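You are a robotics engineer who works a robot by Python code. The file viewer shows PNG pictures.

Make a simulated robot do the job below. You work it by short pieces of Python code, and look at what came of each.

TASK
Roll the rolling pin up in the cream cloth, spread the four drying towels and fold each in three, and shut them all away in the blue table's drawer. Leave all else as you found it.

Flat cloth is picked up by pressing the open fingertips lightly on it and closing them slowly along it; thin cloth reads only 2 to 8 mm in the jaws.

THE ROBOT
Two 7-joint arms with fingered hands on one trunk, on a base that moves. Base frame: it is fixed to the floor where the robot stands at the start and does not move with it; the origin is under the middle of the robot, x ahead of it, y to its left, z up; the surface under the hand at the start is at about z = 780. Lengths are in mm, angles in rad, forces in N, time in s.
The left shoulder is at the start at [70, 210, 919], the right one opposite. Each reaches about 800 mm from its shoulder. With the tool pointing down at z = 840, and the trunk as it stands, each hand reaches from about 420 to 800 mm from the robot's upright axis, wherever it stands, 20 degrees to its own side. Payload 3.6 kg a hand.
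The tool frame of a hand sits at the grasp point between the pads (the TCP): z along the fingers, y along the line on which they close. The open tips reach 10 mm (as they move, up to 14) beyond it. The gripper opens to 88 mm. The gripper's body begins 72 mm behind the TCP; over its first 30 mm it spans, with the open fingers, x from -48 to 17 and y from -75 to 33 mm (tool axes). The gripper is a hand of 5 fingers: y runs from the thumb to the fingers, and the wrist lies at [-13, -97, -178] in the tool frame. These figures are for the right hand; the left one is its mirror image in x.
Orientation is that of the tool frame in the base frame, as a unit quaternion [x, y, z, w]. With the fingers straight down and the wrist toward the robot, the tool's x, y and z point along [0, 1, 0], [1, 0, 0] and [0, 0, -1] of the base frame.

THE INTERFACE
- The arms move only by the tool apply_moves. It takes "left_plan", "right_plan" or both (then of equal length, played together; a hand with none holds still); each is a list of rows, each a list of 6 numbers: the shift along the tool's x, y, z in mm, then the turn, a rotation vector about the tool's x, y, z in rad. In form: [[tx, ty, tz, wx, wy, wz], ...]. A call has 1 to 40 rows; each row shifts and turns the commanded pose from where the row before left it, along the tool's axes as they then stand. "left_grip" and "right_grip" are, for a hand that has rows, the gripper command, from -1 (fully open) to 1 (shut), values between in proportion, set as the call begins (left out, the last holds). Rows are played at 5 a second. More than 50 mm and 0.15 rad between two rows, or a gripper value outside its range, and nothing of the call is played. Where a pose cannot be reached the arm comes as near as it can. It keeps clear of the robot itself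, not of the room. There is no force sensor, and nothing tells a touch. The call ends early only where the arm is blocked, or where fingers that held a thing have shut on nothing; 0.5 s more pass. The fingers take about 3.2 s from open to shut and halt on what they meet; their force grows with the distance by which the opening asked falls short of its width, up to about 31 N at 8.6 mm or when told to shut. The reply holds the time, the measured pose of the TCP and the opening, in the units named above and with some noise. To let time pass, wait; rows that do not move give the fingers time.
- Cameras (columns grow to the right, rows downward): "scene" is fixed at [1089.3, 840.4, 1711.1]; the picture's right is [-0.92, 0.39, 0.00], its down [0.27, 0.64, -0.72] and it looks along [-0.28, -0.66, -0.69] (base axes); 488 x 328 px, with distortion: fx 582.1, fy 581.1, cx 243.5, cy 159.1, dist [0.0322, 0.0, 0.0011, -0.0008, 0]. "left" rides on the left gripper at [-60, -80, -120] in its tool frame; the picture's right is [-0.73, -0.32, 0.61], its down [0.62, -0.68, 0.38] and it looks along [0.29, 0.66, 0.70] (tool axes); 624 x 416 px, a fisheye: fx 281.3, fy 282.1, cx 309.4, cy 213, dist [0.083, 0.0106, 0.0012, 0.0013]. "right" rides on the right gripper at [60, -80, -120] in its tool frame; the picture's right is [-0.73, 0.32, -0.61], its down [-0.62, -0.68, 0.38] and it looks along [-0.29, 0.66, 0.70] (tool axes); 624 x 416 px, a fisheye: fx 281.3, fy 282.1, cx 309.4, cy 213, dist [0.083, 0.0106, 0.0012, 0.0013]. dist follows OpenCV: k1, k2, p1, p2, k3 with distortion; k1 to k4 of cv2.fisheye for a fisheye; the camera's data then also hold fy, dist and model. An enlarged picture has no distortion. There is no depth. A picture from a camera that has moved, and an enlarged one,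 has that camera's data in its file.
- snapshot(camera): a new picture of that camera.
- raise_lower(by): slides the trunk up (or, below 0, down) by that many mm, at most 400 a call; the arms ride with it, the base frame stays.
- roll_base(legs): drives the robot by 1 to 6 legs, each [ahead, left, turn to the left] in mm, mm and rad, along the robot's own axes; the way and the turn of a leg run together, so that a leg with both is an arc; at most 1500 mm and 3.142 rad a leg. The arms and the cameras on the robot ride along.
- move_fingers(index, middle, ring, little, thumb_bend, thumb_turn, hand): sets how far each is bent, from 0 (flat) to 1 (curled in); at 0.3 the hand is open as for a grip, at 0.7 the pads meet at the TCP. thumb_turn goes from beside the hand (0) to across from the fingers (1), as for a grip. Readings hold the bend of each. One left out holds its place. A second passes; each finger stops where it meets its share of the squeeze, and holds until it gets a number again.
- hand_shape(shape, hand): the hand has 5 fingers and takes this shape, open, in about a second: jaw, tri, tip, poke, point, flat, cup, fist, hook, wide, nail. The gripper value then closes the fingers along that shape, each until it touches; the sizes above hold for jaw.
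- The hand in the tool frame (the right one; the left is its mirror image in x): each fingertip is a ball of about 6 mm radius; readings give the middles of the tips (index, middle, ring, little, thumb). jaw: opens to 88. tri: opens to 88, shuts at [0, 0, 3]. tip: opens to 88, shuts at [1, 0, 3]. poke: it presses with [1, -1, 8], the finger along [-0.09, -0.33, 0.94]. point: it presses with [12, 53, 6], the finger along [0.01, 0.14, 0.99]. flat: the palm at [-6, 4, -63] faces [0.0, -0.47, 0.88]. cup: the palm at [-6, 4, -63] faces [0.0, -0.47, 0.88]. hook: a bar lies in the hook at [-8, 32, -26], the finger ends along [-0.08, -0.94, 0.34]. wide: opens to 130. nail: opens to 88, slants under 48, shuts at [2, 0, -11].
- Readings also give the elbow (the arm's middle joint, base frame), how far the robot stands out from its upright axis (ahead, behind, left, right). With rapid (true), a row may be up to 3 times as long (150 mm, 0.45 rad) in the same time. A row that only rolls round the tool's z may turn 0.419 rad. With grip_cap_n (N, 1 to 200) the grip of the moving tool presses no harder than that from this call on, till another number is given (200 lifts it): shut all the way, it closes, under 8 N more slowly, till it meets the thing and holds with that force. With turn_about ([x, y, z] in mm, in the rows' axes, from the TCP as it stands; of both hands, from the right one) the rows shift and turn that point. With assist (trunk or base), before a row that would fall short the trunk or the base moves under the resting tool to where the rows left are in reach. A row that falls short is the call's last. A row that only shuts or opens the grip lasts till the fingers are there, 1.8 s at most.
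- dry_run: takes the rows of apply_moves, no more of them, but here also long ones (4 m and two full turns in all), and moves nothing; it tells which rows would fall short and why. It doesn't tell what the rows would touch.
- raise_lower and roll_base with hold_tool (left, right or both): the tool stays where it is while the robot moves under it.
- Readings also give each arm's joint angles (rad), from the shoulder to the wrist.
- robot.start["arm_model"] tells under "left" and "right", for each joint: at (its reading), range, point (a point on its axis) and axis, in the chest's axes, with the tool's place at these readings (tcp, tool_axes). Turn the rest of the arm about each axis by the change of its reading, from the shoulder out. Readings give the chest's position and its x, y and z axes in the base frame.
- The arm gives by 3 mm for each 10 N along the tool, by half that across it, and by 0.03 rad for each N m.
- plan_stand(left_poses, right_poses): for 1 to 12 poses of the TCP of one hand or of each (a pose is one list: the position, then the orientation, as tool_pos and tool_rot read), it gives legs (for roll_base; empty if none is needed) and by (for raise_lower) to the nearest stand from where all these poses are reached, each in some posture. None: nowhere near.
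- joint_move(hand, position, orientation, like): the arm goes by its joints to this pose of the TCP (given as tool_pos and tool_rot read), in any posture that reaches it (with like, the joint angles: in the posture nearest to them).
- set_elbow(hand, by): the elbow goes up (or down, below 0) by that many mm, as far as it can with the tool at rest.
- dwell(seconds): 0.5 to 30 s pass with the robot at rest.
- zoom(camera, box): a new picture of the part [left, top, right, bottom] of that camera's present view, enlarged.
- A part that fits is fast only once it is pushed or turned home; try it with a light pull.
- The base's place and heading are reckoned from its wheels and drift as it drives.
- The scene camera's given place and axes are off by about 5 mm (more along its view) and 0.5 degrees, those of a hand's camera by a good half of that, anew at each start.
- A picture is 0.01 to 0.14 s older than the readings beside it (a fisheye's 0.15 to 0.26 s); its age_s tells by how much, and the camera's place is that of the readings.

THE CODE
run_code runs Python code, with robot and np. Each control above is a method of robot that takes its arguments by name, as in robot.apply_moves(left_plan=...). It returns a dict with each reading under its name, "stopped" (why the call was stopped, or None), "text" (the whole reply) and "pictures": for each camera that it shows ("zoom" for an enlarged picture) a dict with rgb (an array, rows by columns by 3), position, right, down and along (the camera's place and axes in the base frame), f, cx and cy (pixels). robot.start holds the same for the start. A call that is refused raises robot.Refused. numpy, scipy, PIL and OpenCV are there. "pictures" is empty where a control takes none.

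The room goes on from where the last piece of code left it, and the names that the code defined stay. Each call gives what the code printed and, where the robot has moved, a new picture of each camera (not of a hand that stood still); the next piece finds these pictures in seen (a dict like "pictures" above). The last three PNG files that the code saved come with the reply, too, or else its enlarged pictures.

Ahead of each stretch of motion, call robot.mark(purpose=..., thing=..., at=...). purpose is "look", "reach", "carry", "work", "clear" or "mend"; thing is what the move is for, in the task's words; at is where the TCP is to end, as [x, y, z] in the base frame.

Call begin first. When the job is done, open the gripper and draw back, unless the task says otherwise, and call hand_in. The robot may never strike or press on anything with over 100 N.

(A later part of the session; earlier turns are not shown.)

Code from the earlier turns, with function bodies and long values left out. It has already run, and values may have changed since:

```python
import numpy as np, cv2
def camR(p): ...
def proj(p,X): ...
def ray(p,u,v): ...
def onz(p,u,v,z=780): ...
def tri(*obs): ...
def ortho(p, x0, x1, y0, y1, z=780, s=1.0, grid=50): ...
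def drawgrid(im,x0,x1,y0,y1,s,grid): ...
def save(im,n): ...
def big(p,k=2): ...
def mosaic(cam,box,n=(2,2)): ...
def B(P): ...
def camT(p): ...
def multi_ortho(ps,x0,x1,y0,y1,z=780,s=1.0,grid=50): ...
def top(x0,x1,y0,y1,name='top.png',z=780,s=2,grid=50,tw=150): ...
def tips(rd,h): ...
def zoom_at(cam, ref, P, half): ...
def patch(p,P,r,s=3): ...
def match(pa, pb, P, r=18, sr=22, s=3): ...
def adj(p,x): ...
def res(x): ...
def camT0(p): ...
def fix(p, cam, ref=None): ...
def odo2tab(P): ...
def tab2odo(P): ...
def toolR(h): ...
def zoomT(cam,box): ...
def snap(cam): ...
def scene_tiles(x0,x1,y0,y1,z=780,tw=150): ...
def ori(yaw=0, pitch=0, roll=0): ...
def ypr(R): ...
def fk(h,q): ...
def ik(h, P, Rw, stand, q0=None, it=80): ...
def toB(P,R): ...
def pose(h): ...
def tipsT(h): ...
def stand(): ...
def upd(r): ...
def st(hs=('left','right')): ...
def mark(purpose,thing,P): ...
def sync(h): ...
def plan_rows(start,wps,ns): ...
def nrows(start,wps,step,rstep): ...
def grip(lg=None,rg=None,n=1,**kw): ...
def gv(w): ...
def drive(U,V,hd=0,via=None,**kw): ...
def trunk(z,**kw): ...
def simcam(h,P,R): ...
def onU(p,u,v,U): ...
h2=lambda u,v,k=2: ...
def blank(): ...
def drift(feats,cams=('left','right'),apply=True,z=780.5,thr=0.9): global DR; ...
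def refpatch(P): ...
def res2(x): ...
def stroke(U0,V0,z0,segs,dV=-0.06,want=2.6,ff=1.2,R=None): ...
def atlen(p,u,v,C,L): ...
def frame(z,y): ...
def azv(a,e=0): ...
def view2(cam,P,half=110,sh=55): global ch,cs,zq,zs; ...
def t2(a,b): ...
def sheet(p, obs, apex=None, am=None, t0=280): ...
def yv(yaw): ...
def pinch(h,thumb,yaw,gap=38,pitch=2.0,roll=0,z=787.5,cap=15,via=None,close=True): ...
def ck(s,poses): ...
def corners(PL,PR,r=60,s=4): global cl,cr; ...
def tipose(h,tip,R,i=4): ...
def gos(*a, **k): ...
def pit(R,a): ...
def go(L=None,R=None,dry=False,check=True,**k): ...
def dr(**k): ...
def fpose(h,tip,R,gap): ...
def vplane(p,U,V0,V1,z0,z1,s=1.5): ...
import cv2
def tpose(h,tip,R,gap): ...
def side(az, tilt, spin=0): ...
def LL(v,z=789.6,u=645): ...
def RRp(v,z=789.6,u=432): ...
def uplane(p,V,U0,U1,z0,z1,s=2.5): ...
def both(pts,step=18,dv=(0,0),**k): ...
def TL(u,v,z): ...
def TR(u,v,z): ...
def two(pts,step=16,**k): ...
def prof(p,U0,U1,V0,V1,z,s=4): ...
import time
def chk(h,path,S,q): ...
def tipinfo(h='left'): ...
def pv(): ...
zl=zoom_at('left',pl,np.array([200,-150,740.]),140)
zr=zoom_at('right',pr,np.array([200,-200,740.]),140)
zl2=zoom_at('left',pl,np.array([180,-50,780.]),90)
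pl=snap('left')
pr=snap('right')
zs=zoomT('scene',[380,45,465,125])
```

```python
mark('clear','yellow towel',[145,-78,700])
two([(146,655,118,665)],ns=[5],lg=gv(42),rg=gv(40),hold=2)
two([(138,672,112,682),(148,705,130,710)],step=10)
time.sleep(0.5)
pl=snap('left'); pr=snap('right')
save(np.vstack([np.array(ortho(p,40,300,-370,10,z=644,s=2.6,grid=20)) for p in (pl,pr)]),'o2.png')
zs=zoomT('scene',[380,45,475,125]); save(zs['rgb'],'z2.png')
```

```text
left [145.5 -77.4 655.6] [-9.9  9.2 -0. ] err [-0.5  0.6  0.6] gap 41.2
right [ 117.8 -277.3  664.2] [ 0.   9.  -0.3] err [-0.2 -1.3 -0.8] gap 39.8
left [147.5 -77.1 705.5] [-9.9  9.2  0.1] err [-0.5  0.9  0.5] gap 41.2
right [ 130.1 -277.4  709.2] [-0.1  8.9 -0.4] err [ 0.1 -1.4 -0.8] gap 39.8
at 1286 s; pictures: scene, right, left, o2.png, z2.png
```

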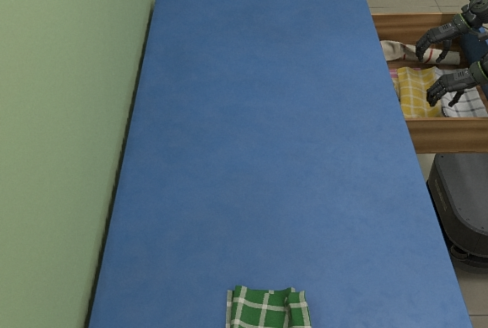

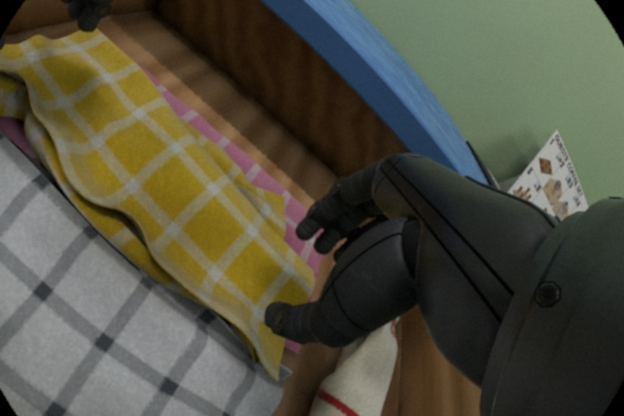

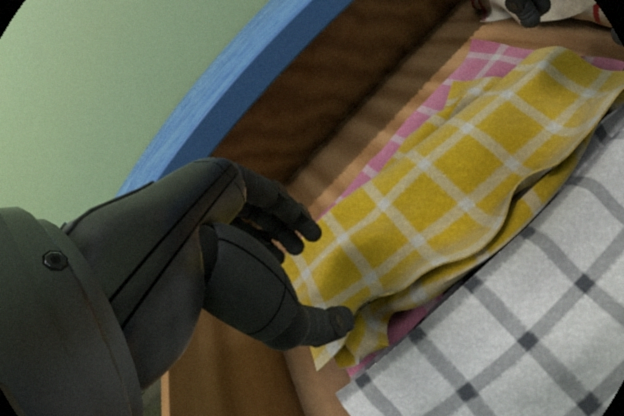

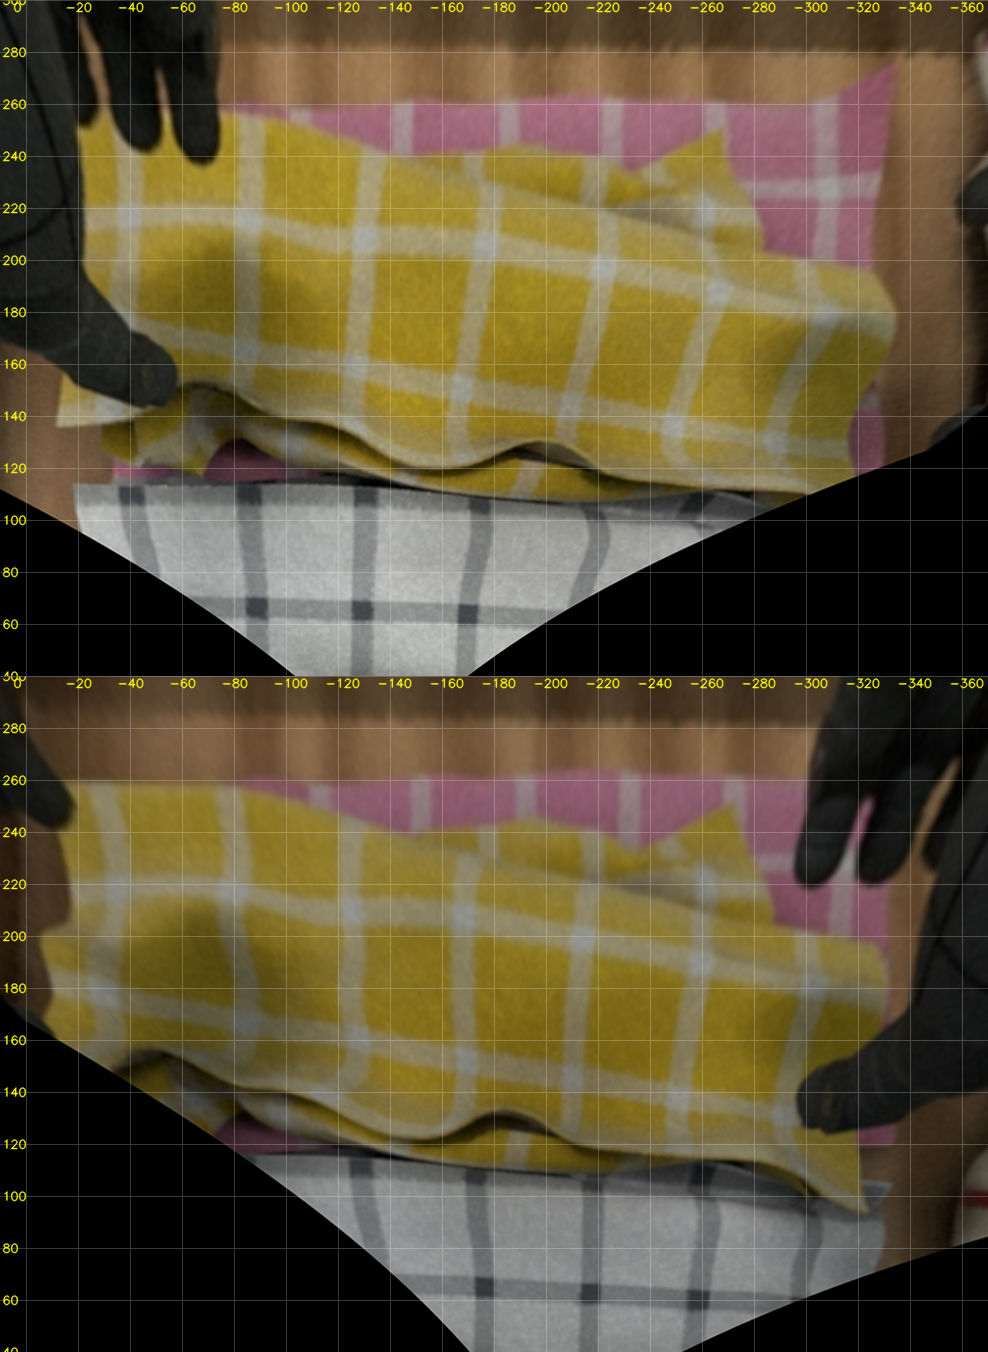

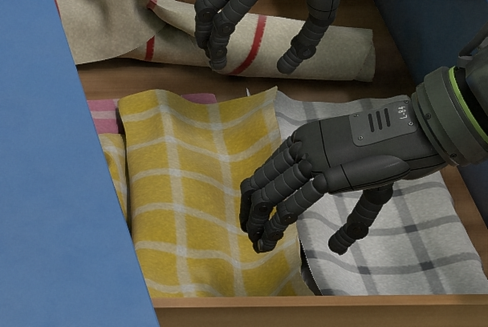

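```python
mark('mend','yellow towel',[160,-42,695])
RL=ori(-4,10); RR=ori(6,10)
go(L=[(np.array([158,-42,697.]),RL)],R=[(np.array([122,-298,700.]),RR)],step=14,lg=gv(30),rg=gv(30))
time.sleep(0.4)
pl=snap('left'); pr=snap('right')
zl=zoomT('left',[270,210,450,390]); zr=zoomT('right',[174,210,354,390])
save(np.hstack([zl['rgb'],zr['rgb']]),'h.png')
save(np.vstack([np.array(ortho(p,70,210,-350,10,z=652,s=3.4,grid=20)) for p in (pl,pr)]),'o2.png')
zs=zoomT('scene',[405,55,455,95]); save(zs['rgb'],'z2.png')
print(np.round(pl['position']),np.round(pr['position']))
```

```text
left [157.6 -41.3 697.4] [-3.9  9.9  0. ] err [-0.4  0.7  0.4] gap 31.1
right [ 121.5 -299.   699.7] [ 5.8 10.  -0.2] err [-0.5 -1.  -0.3] gap 29.0
[ 57. -94. 801.] [  21. -249.  802.]
at 1287 s; pictures: scene, right, left, h.png, o2.png, z2.png
```

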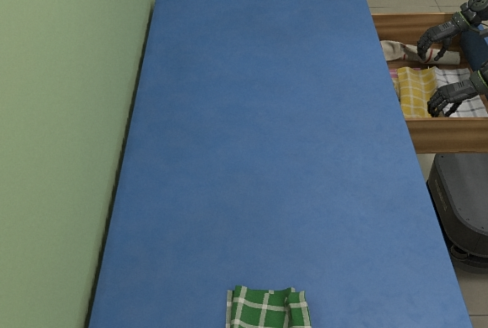

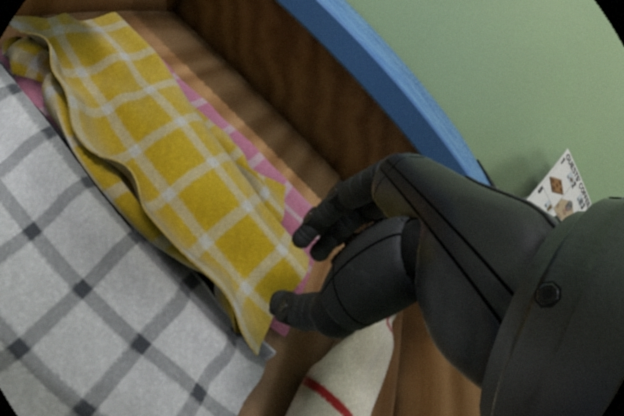

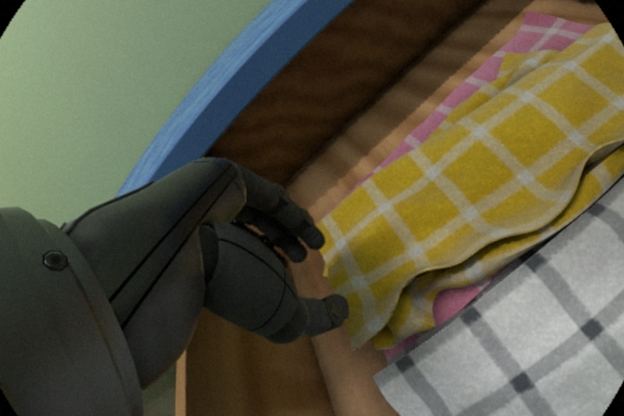

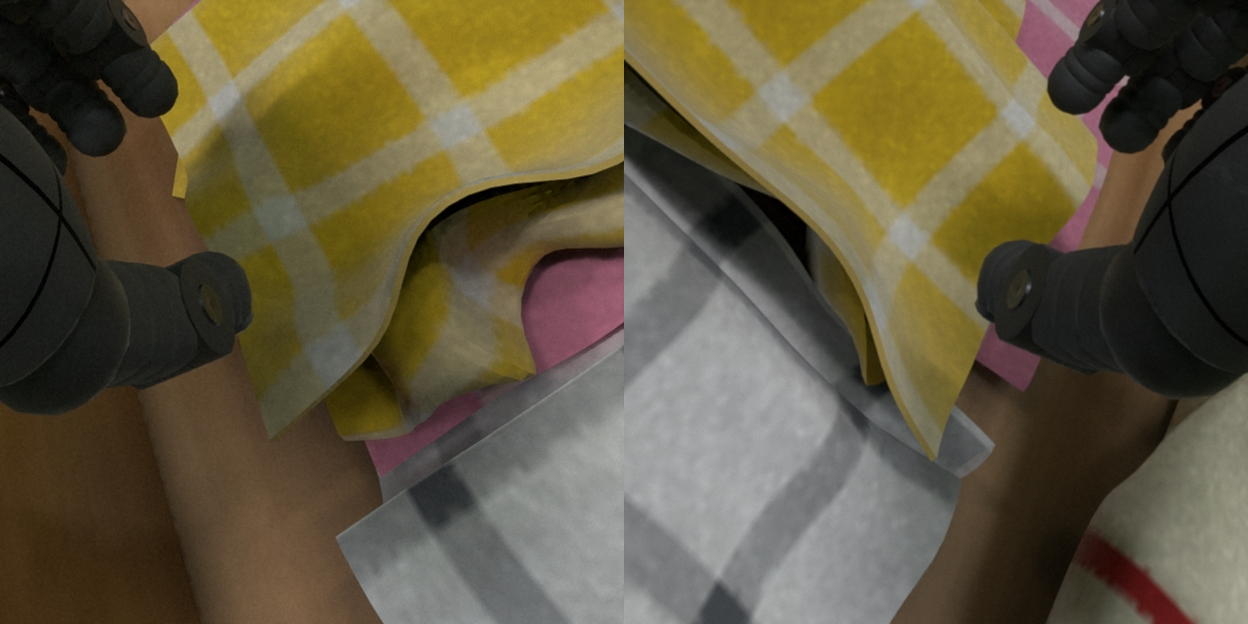

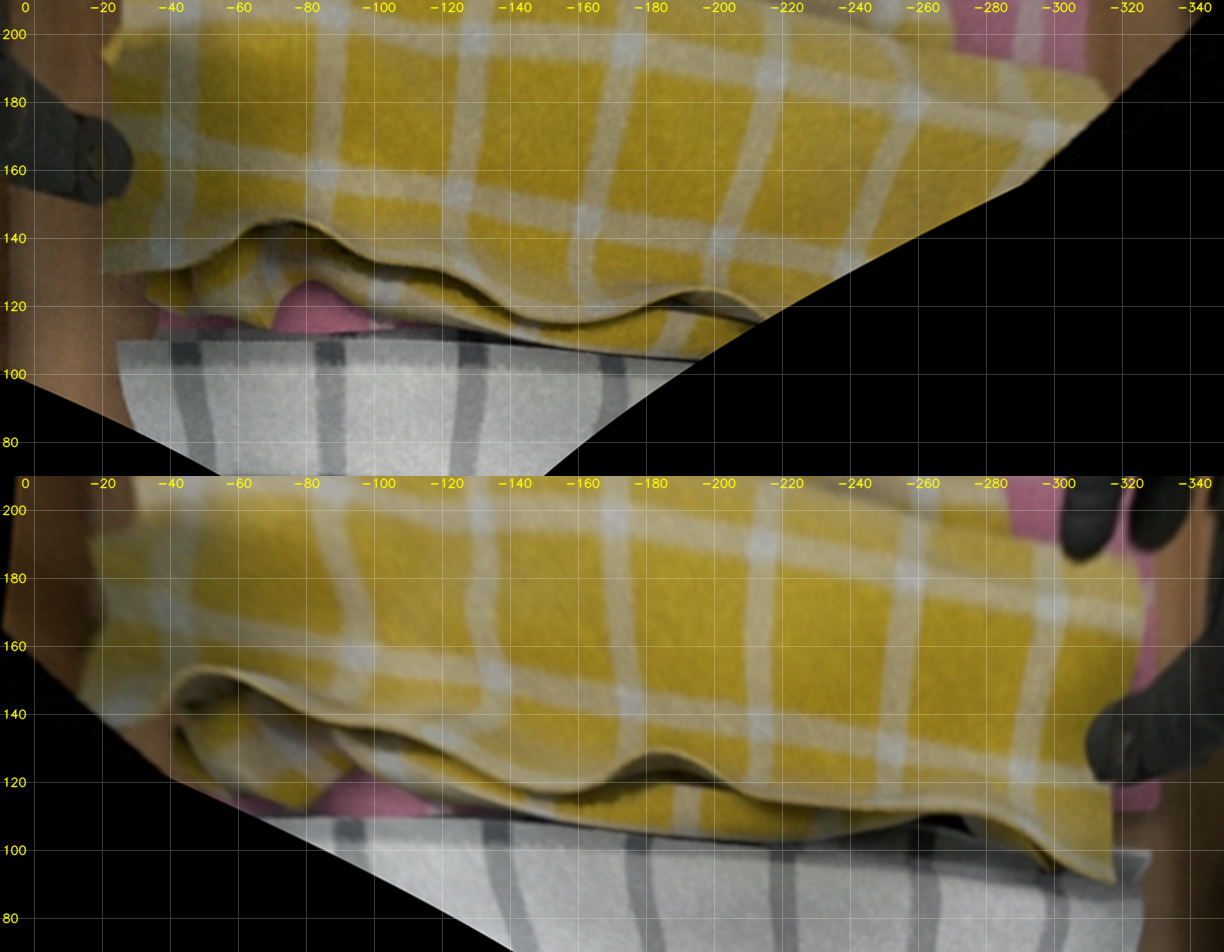

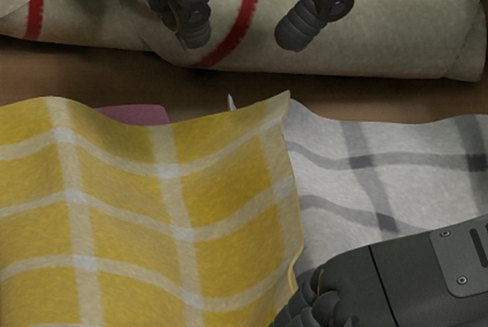

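```python
print(tri((zr,311,458),(zs,288,91)))
print(tri((zr,251,305),(zs,273,130)))
print(tri((zr,283,240),(zs,167,170)))
print(tri((zr,393,120),(zs,62,135)))
for px in [(250,385),(205,290),(175,225)]: print(px,[np.round(onz(zr,*px,z)) for z in (640,650)])
```

```text
(array([  90. , -318.5,  658. ]), [3.0, 3.0])
(array([ 103.3, -292. ,  660.1]), [1.6, 1.6])
(array([ 136.1, -298.7,  635.7]), [3.0, 3.0])
(array([ 177.7, -304.3,  647.7]), [3.1, 3.1])
(250, 385) [array([ 100., -305.,  640.]), array([  95., -302.,  650.])]
(205, 290) [array([ 110., -286.,  640.]), array([ 104., -284.,  650.])]
(175, 225) [array([ 117., -273.,  640.]), array([ 111., -272.,  650.])]
at 1287 s; pictures: none, as the robot has not moved
```

```python
RL=ori(-4,10); RR=ori(-8,5)
PL=np.array([139,-48,661.]); PR=np.array([104,-300,660.])
mark('mend','yellow towel',PL)
go(L=[(PL+[0,0,22],RL),(PL,RL)],R=[(PR+[0,0,24],RR),(PR,RR)],step=9,hold=1)
a=zoomT('left',[250,190,430,360])['rgb']; b=zoomT('right',[194,190,374,360])['rgb']; save(np.hstack([a,b]),'pv0.png')
gos(L=[(PL+[6,0,-2],RL)],R=[(PR+[6,-1,-2],RR)],lg=gv(12),rg=gv(12),step=2,hold=1,grip_cap_n=13)
pv()
```

```text
left [138.3 -47.1 662. ] [-3.8  9.9 -0. ] err [-0.7  0.9  1. ] gap 31.5
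right [ 104.  -300.3  659.1] [-8.3  5.3  0.1] err [ 0.  -0.3 -0.9] gap 29.9
left [144.6 -47.  659.8] [-3.9  9.9  0. ] err [-0.4  1.   0.8] gap 11.3
right [ 110.1 -301.3  657.6] [-8.3  5.3  0.1] err [ 0.1 -0.3 -0.4] gap 12.2
at 1290 s; pictures: scene, right, left, pv0.png, pv.png
```

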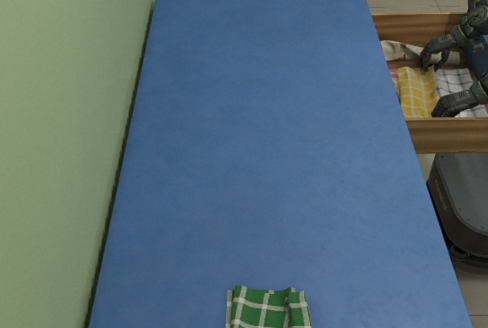

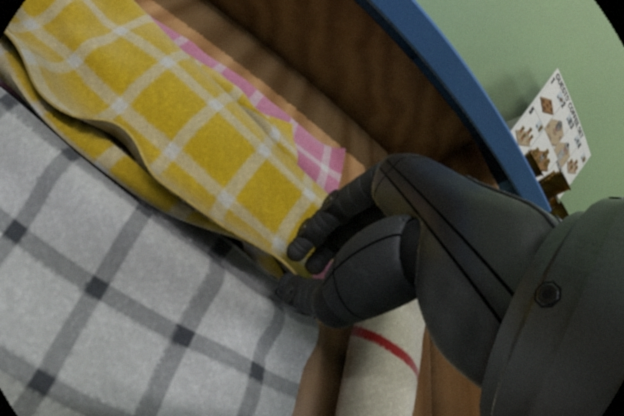

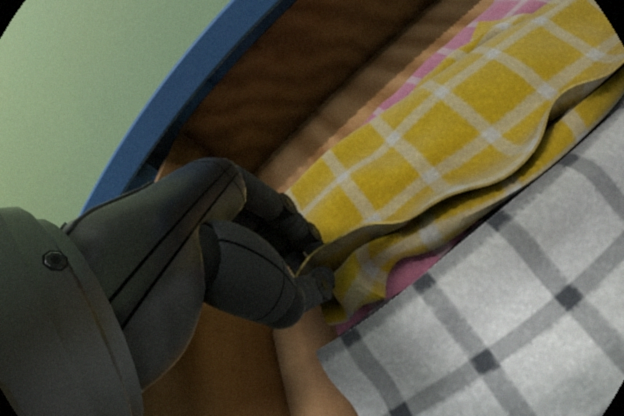

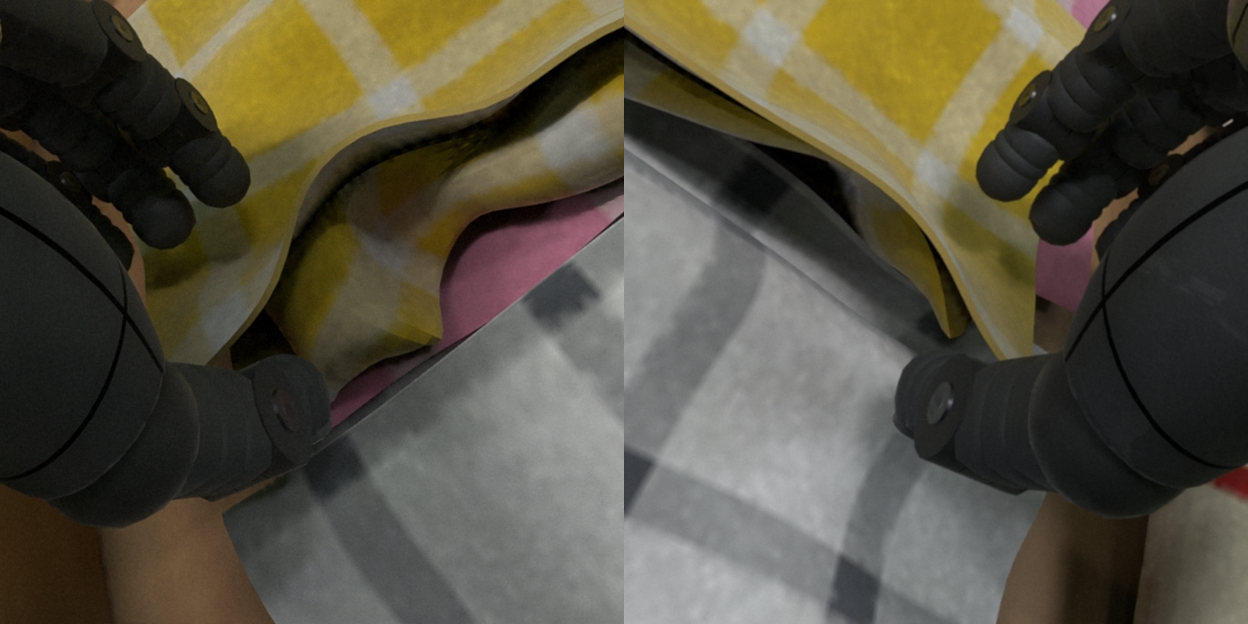

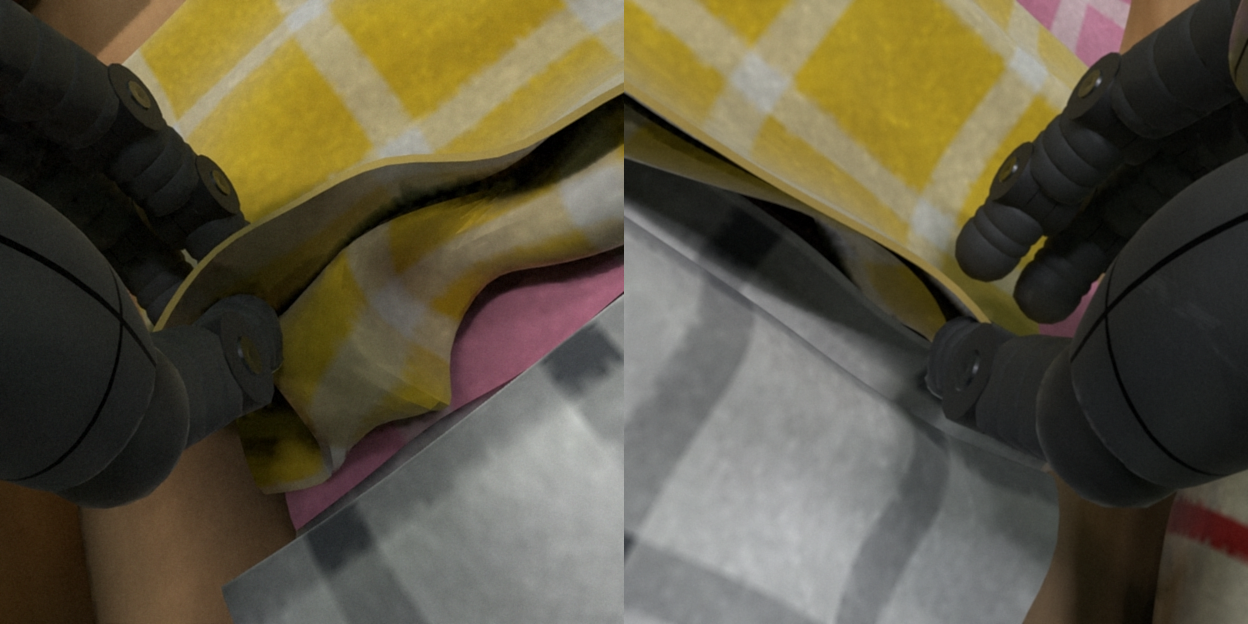

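```python
gos(R=[(np.array([116,-301.5,656.]),RR),(np.array([118,-302,651.]),RR)],step=3)
b=zoomT('right',[194,190,374,360])['rgb']; save(b,'pv0.png')
grip(lg=1,rg=1,n=3,grip_cap_n=13)
RL=ori(-4,8); RR=ori(-3,6)
gos(L=[(np.array([160,-47,705.]),RL)],R=[(np.array([140,-304,703.]),RR)],step=9)
pv()
zs=zoomT('scene',[380,35,475,125]); save(zs['rgb'],'z2.png')
```

```text
right [ 118.2 -302.3  650.3] [-8.3  5.2 -0. ] err [ 0.2 -0.3 -0.7] gap 11.7
gaps 4.6 0.0
left [159.8 -45.7 705.4] [-3.9  8.  -0. ] err [-0.2  1.3  0.4] gap 4.6
right [ 140.2 -304.4  702.3] [-3.3  6.  -0.1] err [ 0.2 -0.4 -0.7] gap 0.0
at 1297 s; pictures: scene, right, left, pv0.png, pv.png, z2.png
```

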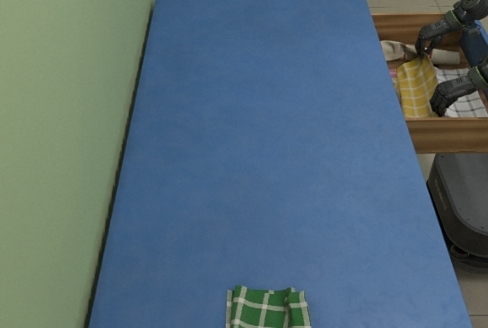

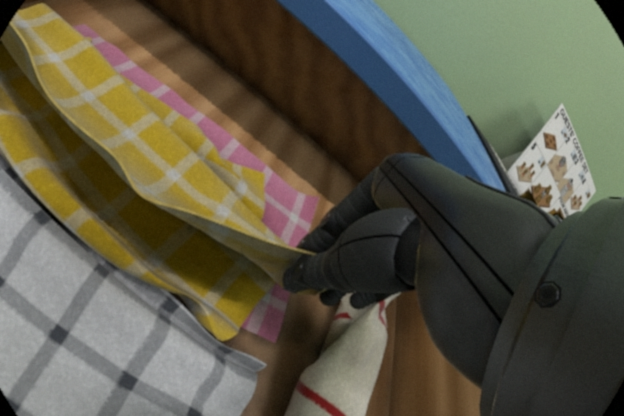

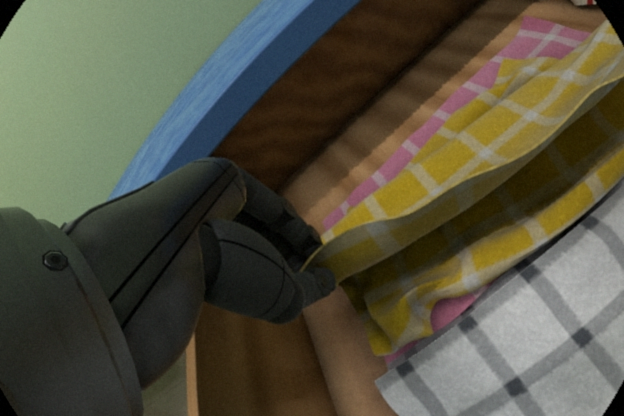

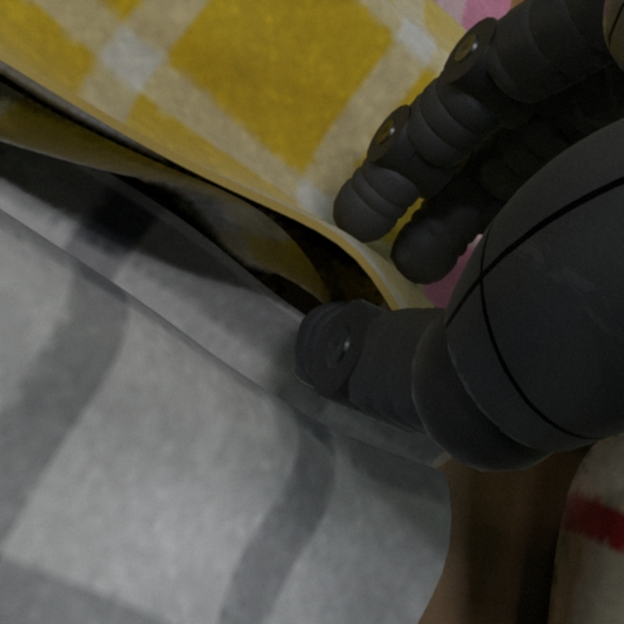

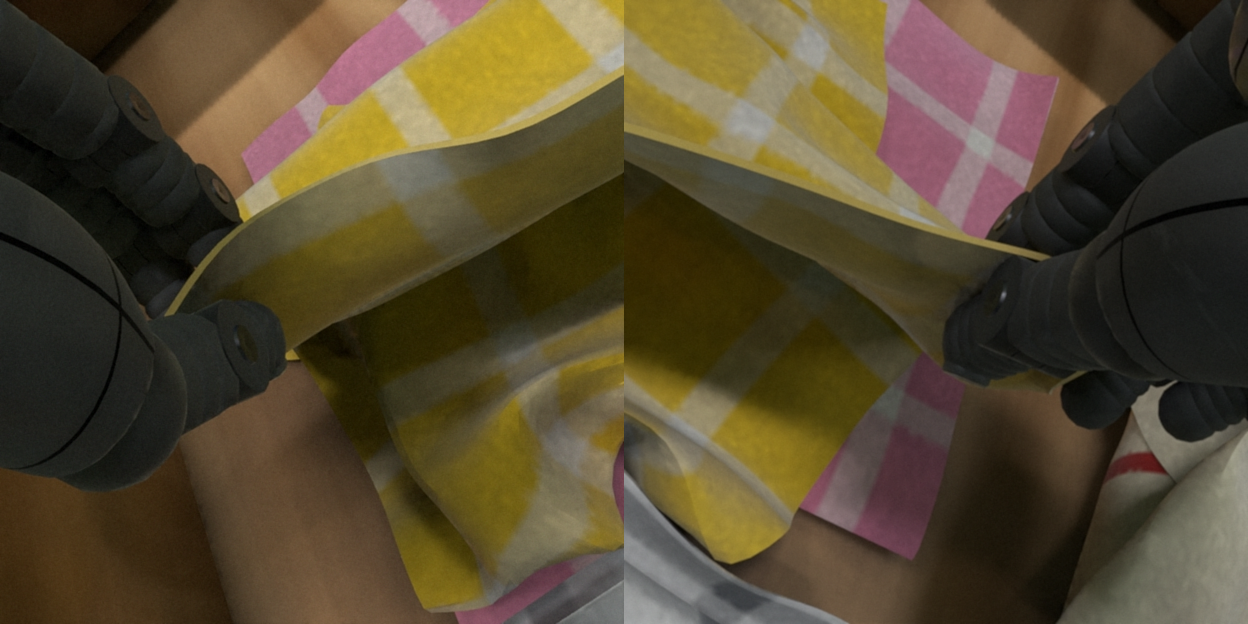

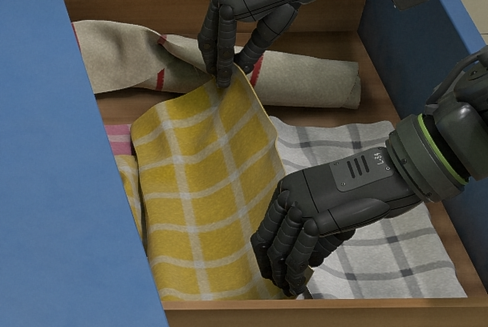

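```python
def chk2(h,path,S,q):
    out=[]
    for P,R in path:
        q,e1,e2,m,el=ik(h,np.array(P,float),R,S,q); out.append('%s e%.0f m%.2f'%(tuple(P[i] for i in(0,2)),e1,m))
    print(h,S,' | '.join(out))
qL=np.array([1.0,0.7,-1.9,2.0,0.1,-1.2,1.8]); qR=np.array([0.7,0.8,-1.6,2.0,0.0,-1.2,1.6])
for ub in(-215,-280):
  for pit in (5,20):
    for ch in (1400,1330):
        pth=lambda v,y:[((270,v,1080),ori(y,pit)),((270,v,1056),ori(y,pit)),((190,v,985),ori(y,pit)),((118,v,924),ori(y,pit)),((190,v,848),ori(y,pit)),((262,v,772),ori(y,20))]
        print('pitch',pit); chk2('left',pth(-45,-4),(ub,-186,0,ch),qL); chk2('right',pth(-315,0),(ub,-186,0,ch),qR)
```

```text
pitch 5
left (-215, -186, 0, 1400) (270, 1080) e0 m0.24 | (270, 1056) e0 m0.25 | (190, 985) e0 m0.20 | (118, 924) e0 m0.32 | (190, 848) e0 m0.58 | (262, 772) e0 m0.61
right (-215, -186, 0, 1400) (270, 1080) e0 m0.17 | (270, 1056) e0 m0.18 | (190, 985) e0 m0.11 | (118, 924) e0 m0.29 | (190, 848) e0 m0.55 | (262, 772) e0 m0.56
pitch 5
left (-215, -186, 0, 1330) (270, 1080) e0 m0.21 | (270, 1056) e0 m0.22 | (190, 985) e0 m0.09 | (118, 924) e0 m0.13 | (190, 848) e0 m0.40 | (262, 772) e0 m0.80
right (-215, -186, 0, 1330) (270, 1080) e0 m0.17 | (270, 1056) e0 m0.17 | (190, 985) e0 m0.03 | (118, 924) e9 m0.03 | (190, 848) e0 m0.26 | (262, 772) e0 m0.66
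pitch 20
left (-215, -186, 0, 1400) (270, 1080) e0 m0.20 | (270, 1056) e0 m0.26 | (190, 985) e0 m0.38 | (118, 924) e0 m0.48 | (190, 848) e0 m0.79 | (262, 772) e0 m0.61
right (-215, -186, 0, 1400) (270, 1080) e0 m0.10 | (270, 1056) e0 m0.24 | (190, 985) e0 m0.39 | (118, 924) e0 m0.49 | (190, 848) e0 m0.76 | (262, 772) e0 m0.57
pitch 20
left (-215, -186, 0, 1330) (270, 1080) e0 m0.12 | (270, 1056) e0 m0.14 | (190, 985) e0 m0.17 | (118, 924) e0 m0.22 | (190, 848) e0 m0.62 | (262, 772) e0 m0.76
right (-215, -186, 0, 1330) (270, 1080) e0 m0.03 | (270, 1056) e0 m0.03 | (190, 985) e0 m0.18 | (118, 924) e0 m0.23 | (190, 848) e0 m0.64 | (262, 772) e0 m0.67
pitch 5
left (-280, -186, 0, 1400) (270, 1080) e0 m0.34 | (270, 1056) e0 m0.36 | (190, 985) e0 m0.31 | (118, 924) e0 m0.34 | (190, 848) e0 m0.63 | (262, 772) e0 m0.49
right (-280, -186, 0, 1400) (270, 1080) e0 m0.28 | (270, 1056) e0 m0.30 | (190, 985) e0 m0.23 | (118, 924) e0 m0.26 | (190, 848) e0 m0.56 | (262, 772) e0 m0.46
pitch 5
left (-280, -186, 0, 1330) (270, 1080) e0 m0.30 | (270, 1056) e0 m0.31 | (190, 985) e0 m0.23 | (118, 924) e0 m0.17 | (190, 848) e0 m0.45 | (262, 772) e0 m0.80
right (-280, -186, 0, 1330) (270, 1080) e0 m0.26 | (270, 1056) e0 m0.27 | (190, 985) e0 m0.16 | (118, 924) e0 m0.07 | (190, 848) e0 m0.36 | (262, 772) e0 m0.76
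pitch 20
left (-280, -186, 0, 1400) (270, 1080) e0 m0.34 | (270, 1056) e0 m0.37 | (190, 985) e0 m0.41 | (118, 924) e0 m0.53 | (190, 848) e0 m0.82 | (262, 772) e0 m0.49
right (-280, -186, 0, 1400) (270, 1080) e0 m0.22 | (270, 1056) e0 m0.27 | (190, 985) e0 m0.37 | (118, 924) e0 m0.54 | (190, 848) e0 m0.74 | (262, 772) e0 m0.46
pitch 20
left (-280, -186, 0, 1330) (270, 1080) e0 m0.26 | (270, 1056) e0 m0.28 | (190, 985) e0 m0.24 | (118, 924) e0 m0.34 | (190, 848) e0 m0.66 | (262, 772) e0 m0.71
right (-280, -186, 0, 1330) (270, 1080) e0 m0.16 | (270, 1056) e0 m0.18 | (190, 985) e0 m0.15 | (118, 924) e0 m0.35 | (190, 848) e0 m0.66 | (262, 772) e0 m0.61
at 1297 s; pictures: none, as the robot has not moved
```

```python
mark('mend','yellow towel',[225,-45,1080])
RL=ori(-4,12); RR=ori(0,12)
VL,VR=-45,-314
two([(205,770,200,770),(225,850,225,850),(225,912,225,912)],step=15)
pv()
r=trunk(1395); st()
time.sleep(1.0)
zs=zoomT('scene',[370,0,488,125]); save(zs['rgb'],'z2.png')
pl=snap('left'); pr=snap('right')
save(np.vstack([np.array(ortho(p,100,330,-380,20,z=660,s=2.6,grid=20)) for p in (pl,pr)]),'o2.png')
```

```text
left [224.5 -44.2 912.3] [-4.1 11.9  0.1] err [-0.5  0.8  0.3] gap 4.6
right [ 224.6 -314.8  911.8] [-0.2 12.1 -0.1] err [-0.4 -0.8 -0.2] gap 0.0
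left [ 224.8  -44.4 1081.6] [-3.9 11.9  0.1] gap 4.6 q [ 1.31  0.91 -1.93  2.33  0.16 -1.3   1.71]
right [ 224.7 -314.4 1081. ] [-0.1 12.  -0.1] gap 0.0 q [ 1.4   0.81 -2.04  2.33  0.19 -1.41  1.86]
stand [-214.7 -185.8    0.6 1395.6] t 1304.9
at 1307 s; pictures: scene, right, left, pv.png, z2.png, o2.png
```

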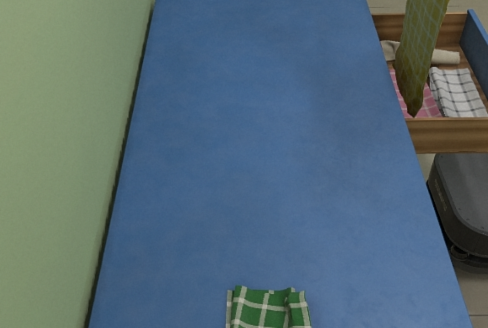

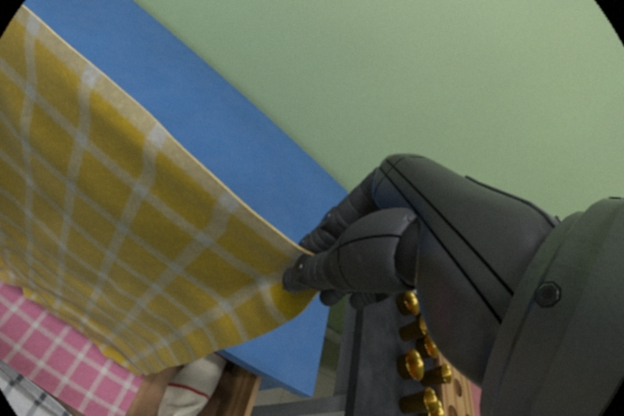

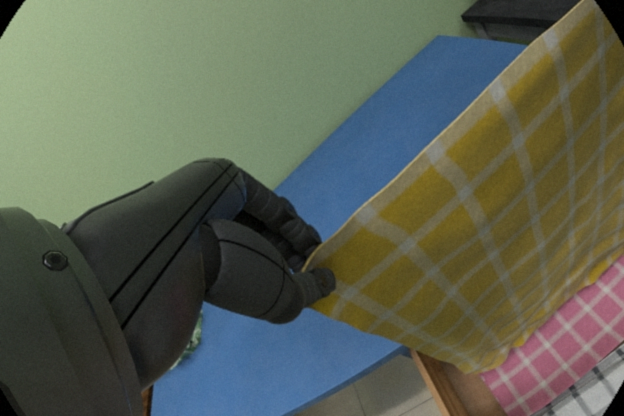

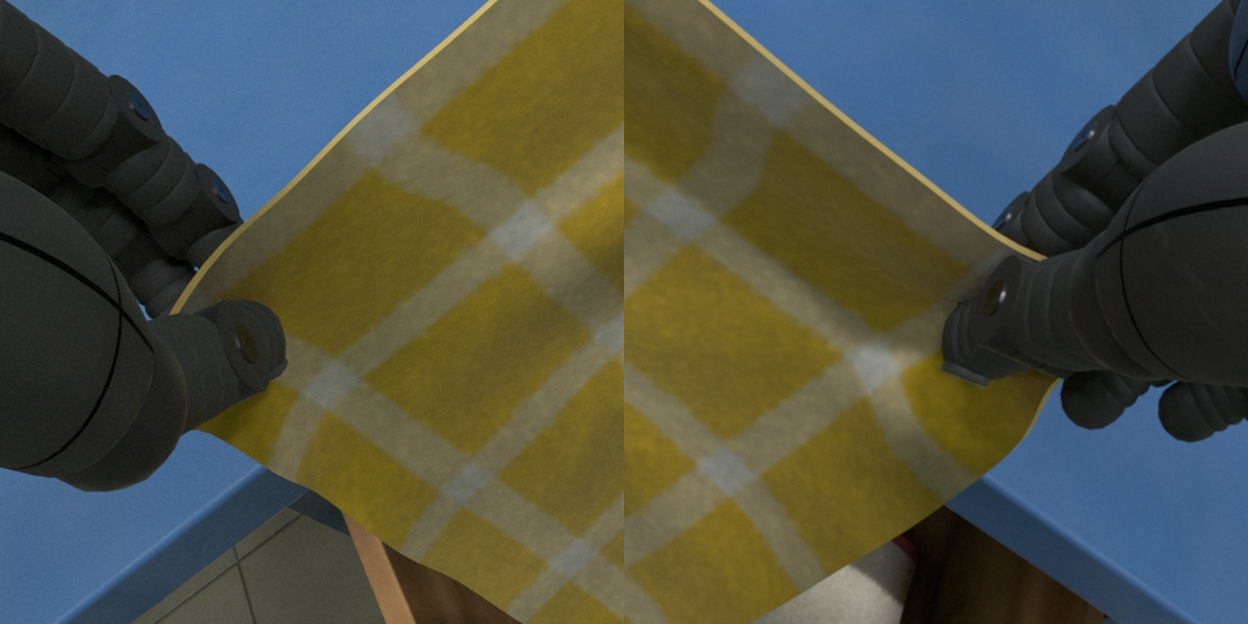

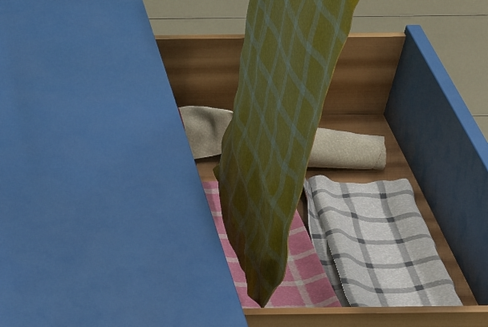

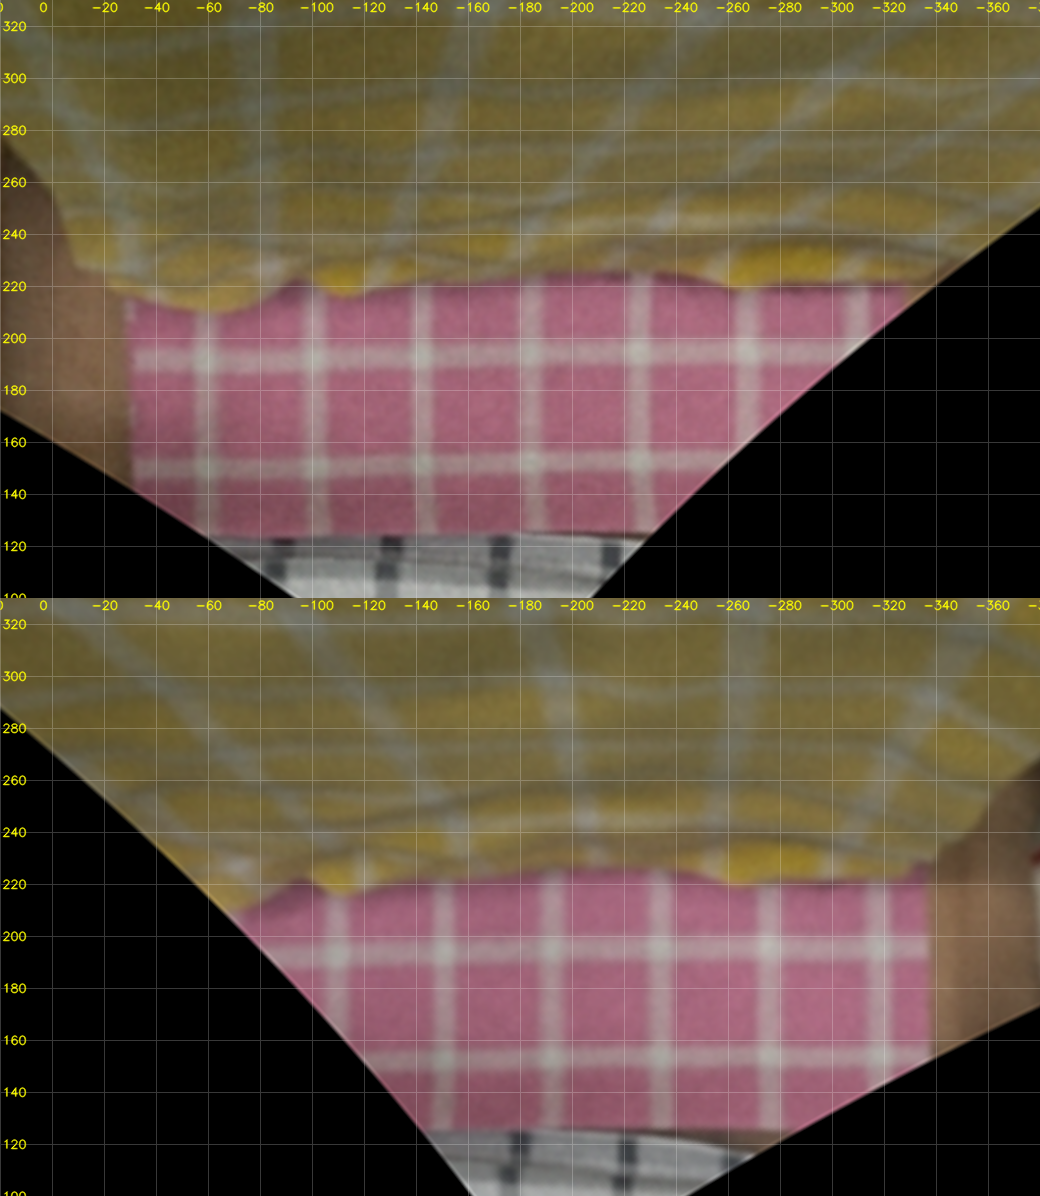

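```python
import inspect
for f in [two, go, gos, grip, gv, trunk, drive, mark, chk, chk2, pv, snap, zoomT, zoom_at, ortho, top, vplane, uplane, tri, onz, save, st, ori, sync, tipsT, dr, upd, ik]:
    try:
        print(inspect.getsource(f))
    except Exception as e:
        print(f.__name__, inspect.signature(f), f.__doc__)
st()
```

```text
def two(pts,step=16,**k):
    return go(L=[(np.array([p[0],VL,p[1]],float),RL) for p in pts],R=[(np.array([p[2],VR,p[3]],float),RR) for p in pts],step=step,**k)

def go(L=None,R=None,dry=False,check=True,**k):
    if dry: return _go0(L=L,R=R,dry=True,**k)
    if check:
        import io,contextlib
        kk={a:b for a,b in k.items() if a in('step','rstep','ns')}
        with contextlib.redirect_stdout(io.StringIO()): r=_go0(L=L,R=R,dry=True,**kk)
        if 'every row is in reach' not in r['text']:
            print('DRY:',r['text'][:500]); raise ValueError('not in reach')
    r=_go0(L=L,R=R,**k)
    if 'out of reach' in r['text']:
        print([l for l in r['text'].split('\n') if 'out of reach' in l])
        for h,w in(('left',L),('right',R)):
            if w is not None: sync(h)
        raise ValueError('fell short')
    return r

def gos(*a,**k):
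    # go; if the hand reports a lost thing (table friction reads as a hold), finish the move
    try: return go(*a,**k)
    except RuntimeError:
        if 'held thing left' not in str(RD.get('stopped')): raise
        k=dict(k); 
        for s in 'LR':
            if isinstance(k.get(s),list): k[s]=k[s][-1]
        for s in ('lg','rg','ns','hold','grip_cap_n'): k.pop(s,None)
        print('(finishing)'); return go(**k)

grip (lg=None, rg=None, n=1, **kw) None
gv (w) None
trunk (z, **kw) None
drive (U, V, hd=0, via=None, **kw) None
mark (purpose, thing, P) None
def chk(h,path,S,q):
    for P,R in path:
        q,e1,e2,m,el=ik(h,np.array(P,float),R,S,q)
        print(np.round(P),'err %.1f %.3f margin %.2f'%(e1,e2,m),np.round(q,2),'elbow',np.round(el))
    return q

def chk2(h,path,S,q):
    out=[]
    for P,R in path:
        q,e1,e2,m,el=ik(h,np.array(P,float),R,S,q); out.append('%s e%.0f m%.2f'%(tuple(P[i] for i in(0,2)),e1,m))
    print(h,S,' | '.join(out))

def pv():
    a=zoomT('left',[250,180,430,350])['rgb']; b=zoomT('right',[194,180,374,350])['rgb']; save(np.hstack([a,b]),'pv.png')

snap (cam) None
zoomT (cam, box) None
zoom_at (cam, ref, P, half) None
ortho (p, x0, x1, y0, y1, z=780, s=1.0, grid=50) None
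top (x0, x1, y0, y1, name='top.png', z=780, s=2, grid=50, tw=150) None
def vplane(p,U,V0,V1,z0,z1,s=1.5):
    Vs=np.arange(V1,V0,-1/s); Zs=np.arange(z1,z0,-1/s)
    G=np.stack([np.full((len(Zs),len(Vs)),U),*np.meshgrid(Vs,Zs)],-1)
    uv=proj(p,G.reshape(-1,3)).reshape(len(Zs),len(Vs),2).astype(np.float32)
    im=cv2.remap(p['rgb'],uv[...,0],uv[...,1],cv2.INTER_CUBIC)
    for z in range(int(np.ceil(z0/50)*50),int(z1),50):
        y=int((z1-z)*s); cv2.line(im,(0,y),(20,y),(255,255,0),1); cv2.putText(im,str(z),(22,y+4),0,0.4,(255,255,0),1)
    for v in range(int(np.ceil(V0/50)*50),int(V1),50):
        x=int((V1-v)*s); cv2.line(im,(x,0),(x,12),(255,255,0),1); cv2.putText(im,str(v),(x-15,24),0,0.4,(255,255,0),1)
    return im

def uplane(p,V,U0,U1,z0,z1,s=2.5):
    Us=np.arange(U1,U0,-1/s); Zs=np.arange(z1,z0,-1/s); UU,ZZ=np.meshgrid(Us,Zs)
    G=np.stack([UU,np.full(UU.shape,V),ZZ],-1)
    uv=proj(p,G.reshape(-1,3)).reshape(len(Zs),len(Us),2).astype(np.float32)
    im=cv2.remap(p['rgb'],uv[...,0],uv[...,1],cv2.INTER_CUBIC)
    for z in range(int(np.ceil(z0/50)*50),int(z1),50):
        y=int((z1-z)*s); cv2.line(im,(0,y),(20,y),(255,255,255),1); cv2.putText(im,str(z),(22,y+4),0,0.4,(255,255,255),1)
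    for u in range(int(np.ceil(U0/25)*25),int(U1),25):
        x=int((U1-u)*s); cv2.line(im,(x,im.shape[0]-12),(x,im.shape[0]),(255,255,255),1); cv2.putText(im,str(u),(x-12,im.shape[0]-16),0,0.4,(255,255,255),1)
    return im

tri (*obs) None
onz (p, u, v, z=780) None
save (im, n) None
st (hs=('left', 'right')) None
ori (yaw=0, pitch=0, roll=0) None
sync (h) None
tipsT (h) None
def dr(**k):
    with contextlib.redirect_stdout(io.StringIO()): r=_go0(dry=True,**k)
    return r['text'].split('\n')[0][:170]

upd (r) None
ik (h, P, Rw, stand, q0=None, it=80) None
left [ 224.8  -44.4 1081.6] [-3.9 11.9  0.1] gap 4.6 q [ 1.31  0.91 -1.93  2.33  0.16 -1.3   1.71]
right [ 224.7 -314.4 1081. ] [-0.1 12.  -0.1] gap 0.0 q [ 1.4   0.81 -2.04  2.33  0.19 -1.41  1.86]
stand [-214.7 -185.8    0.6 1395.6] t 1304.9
at 1307 s; pictures: none, as the robot has not moved
```

```python
a=snap('scene'); l=snap('left'); r_=snap('right')
save(cv2.resize(a['rgb'],None,fx=2,fy=2,interpolation=cv2.INTER_CUBIC),'s.png'); save(np.hstack([l['rgb'],r_['rgb']]),'h.png')
z=zoomT('scene',[280,0,488,140]); save(z['rgb'],'z.png')
```

```text
at 1311 s; pictures: s.png, h.png, z.png
```

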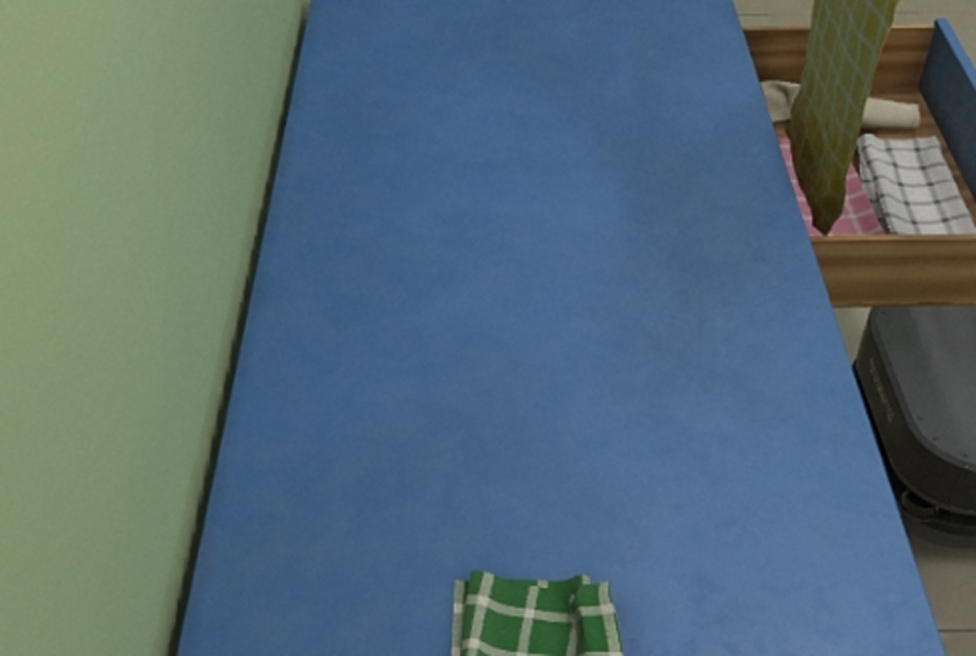

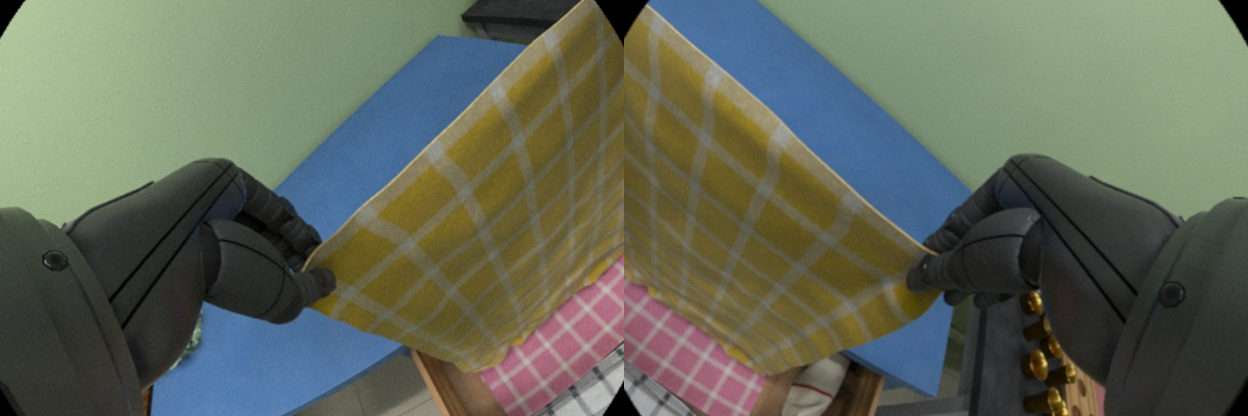

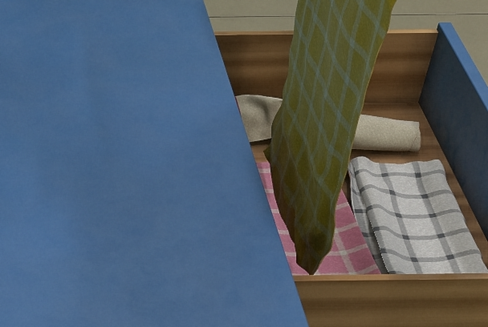

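```python
a=zoomT('left',[450,230,624,400]); b=zoomT('right',[0,230,174,400])
save(np.hstack([a['rgb'],b['rgb']]),'h.png')
z=zoomT('scene',[380,40,450,130]); save(z['rgb'],'z.png'); print(a['rgb'].shape,z['rgb'].shape)
```

```text
(624, 624, 3) (327, 488, 3)
at 1314 s; pictures: h.png, z.png
```

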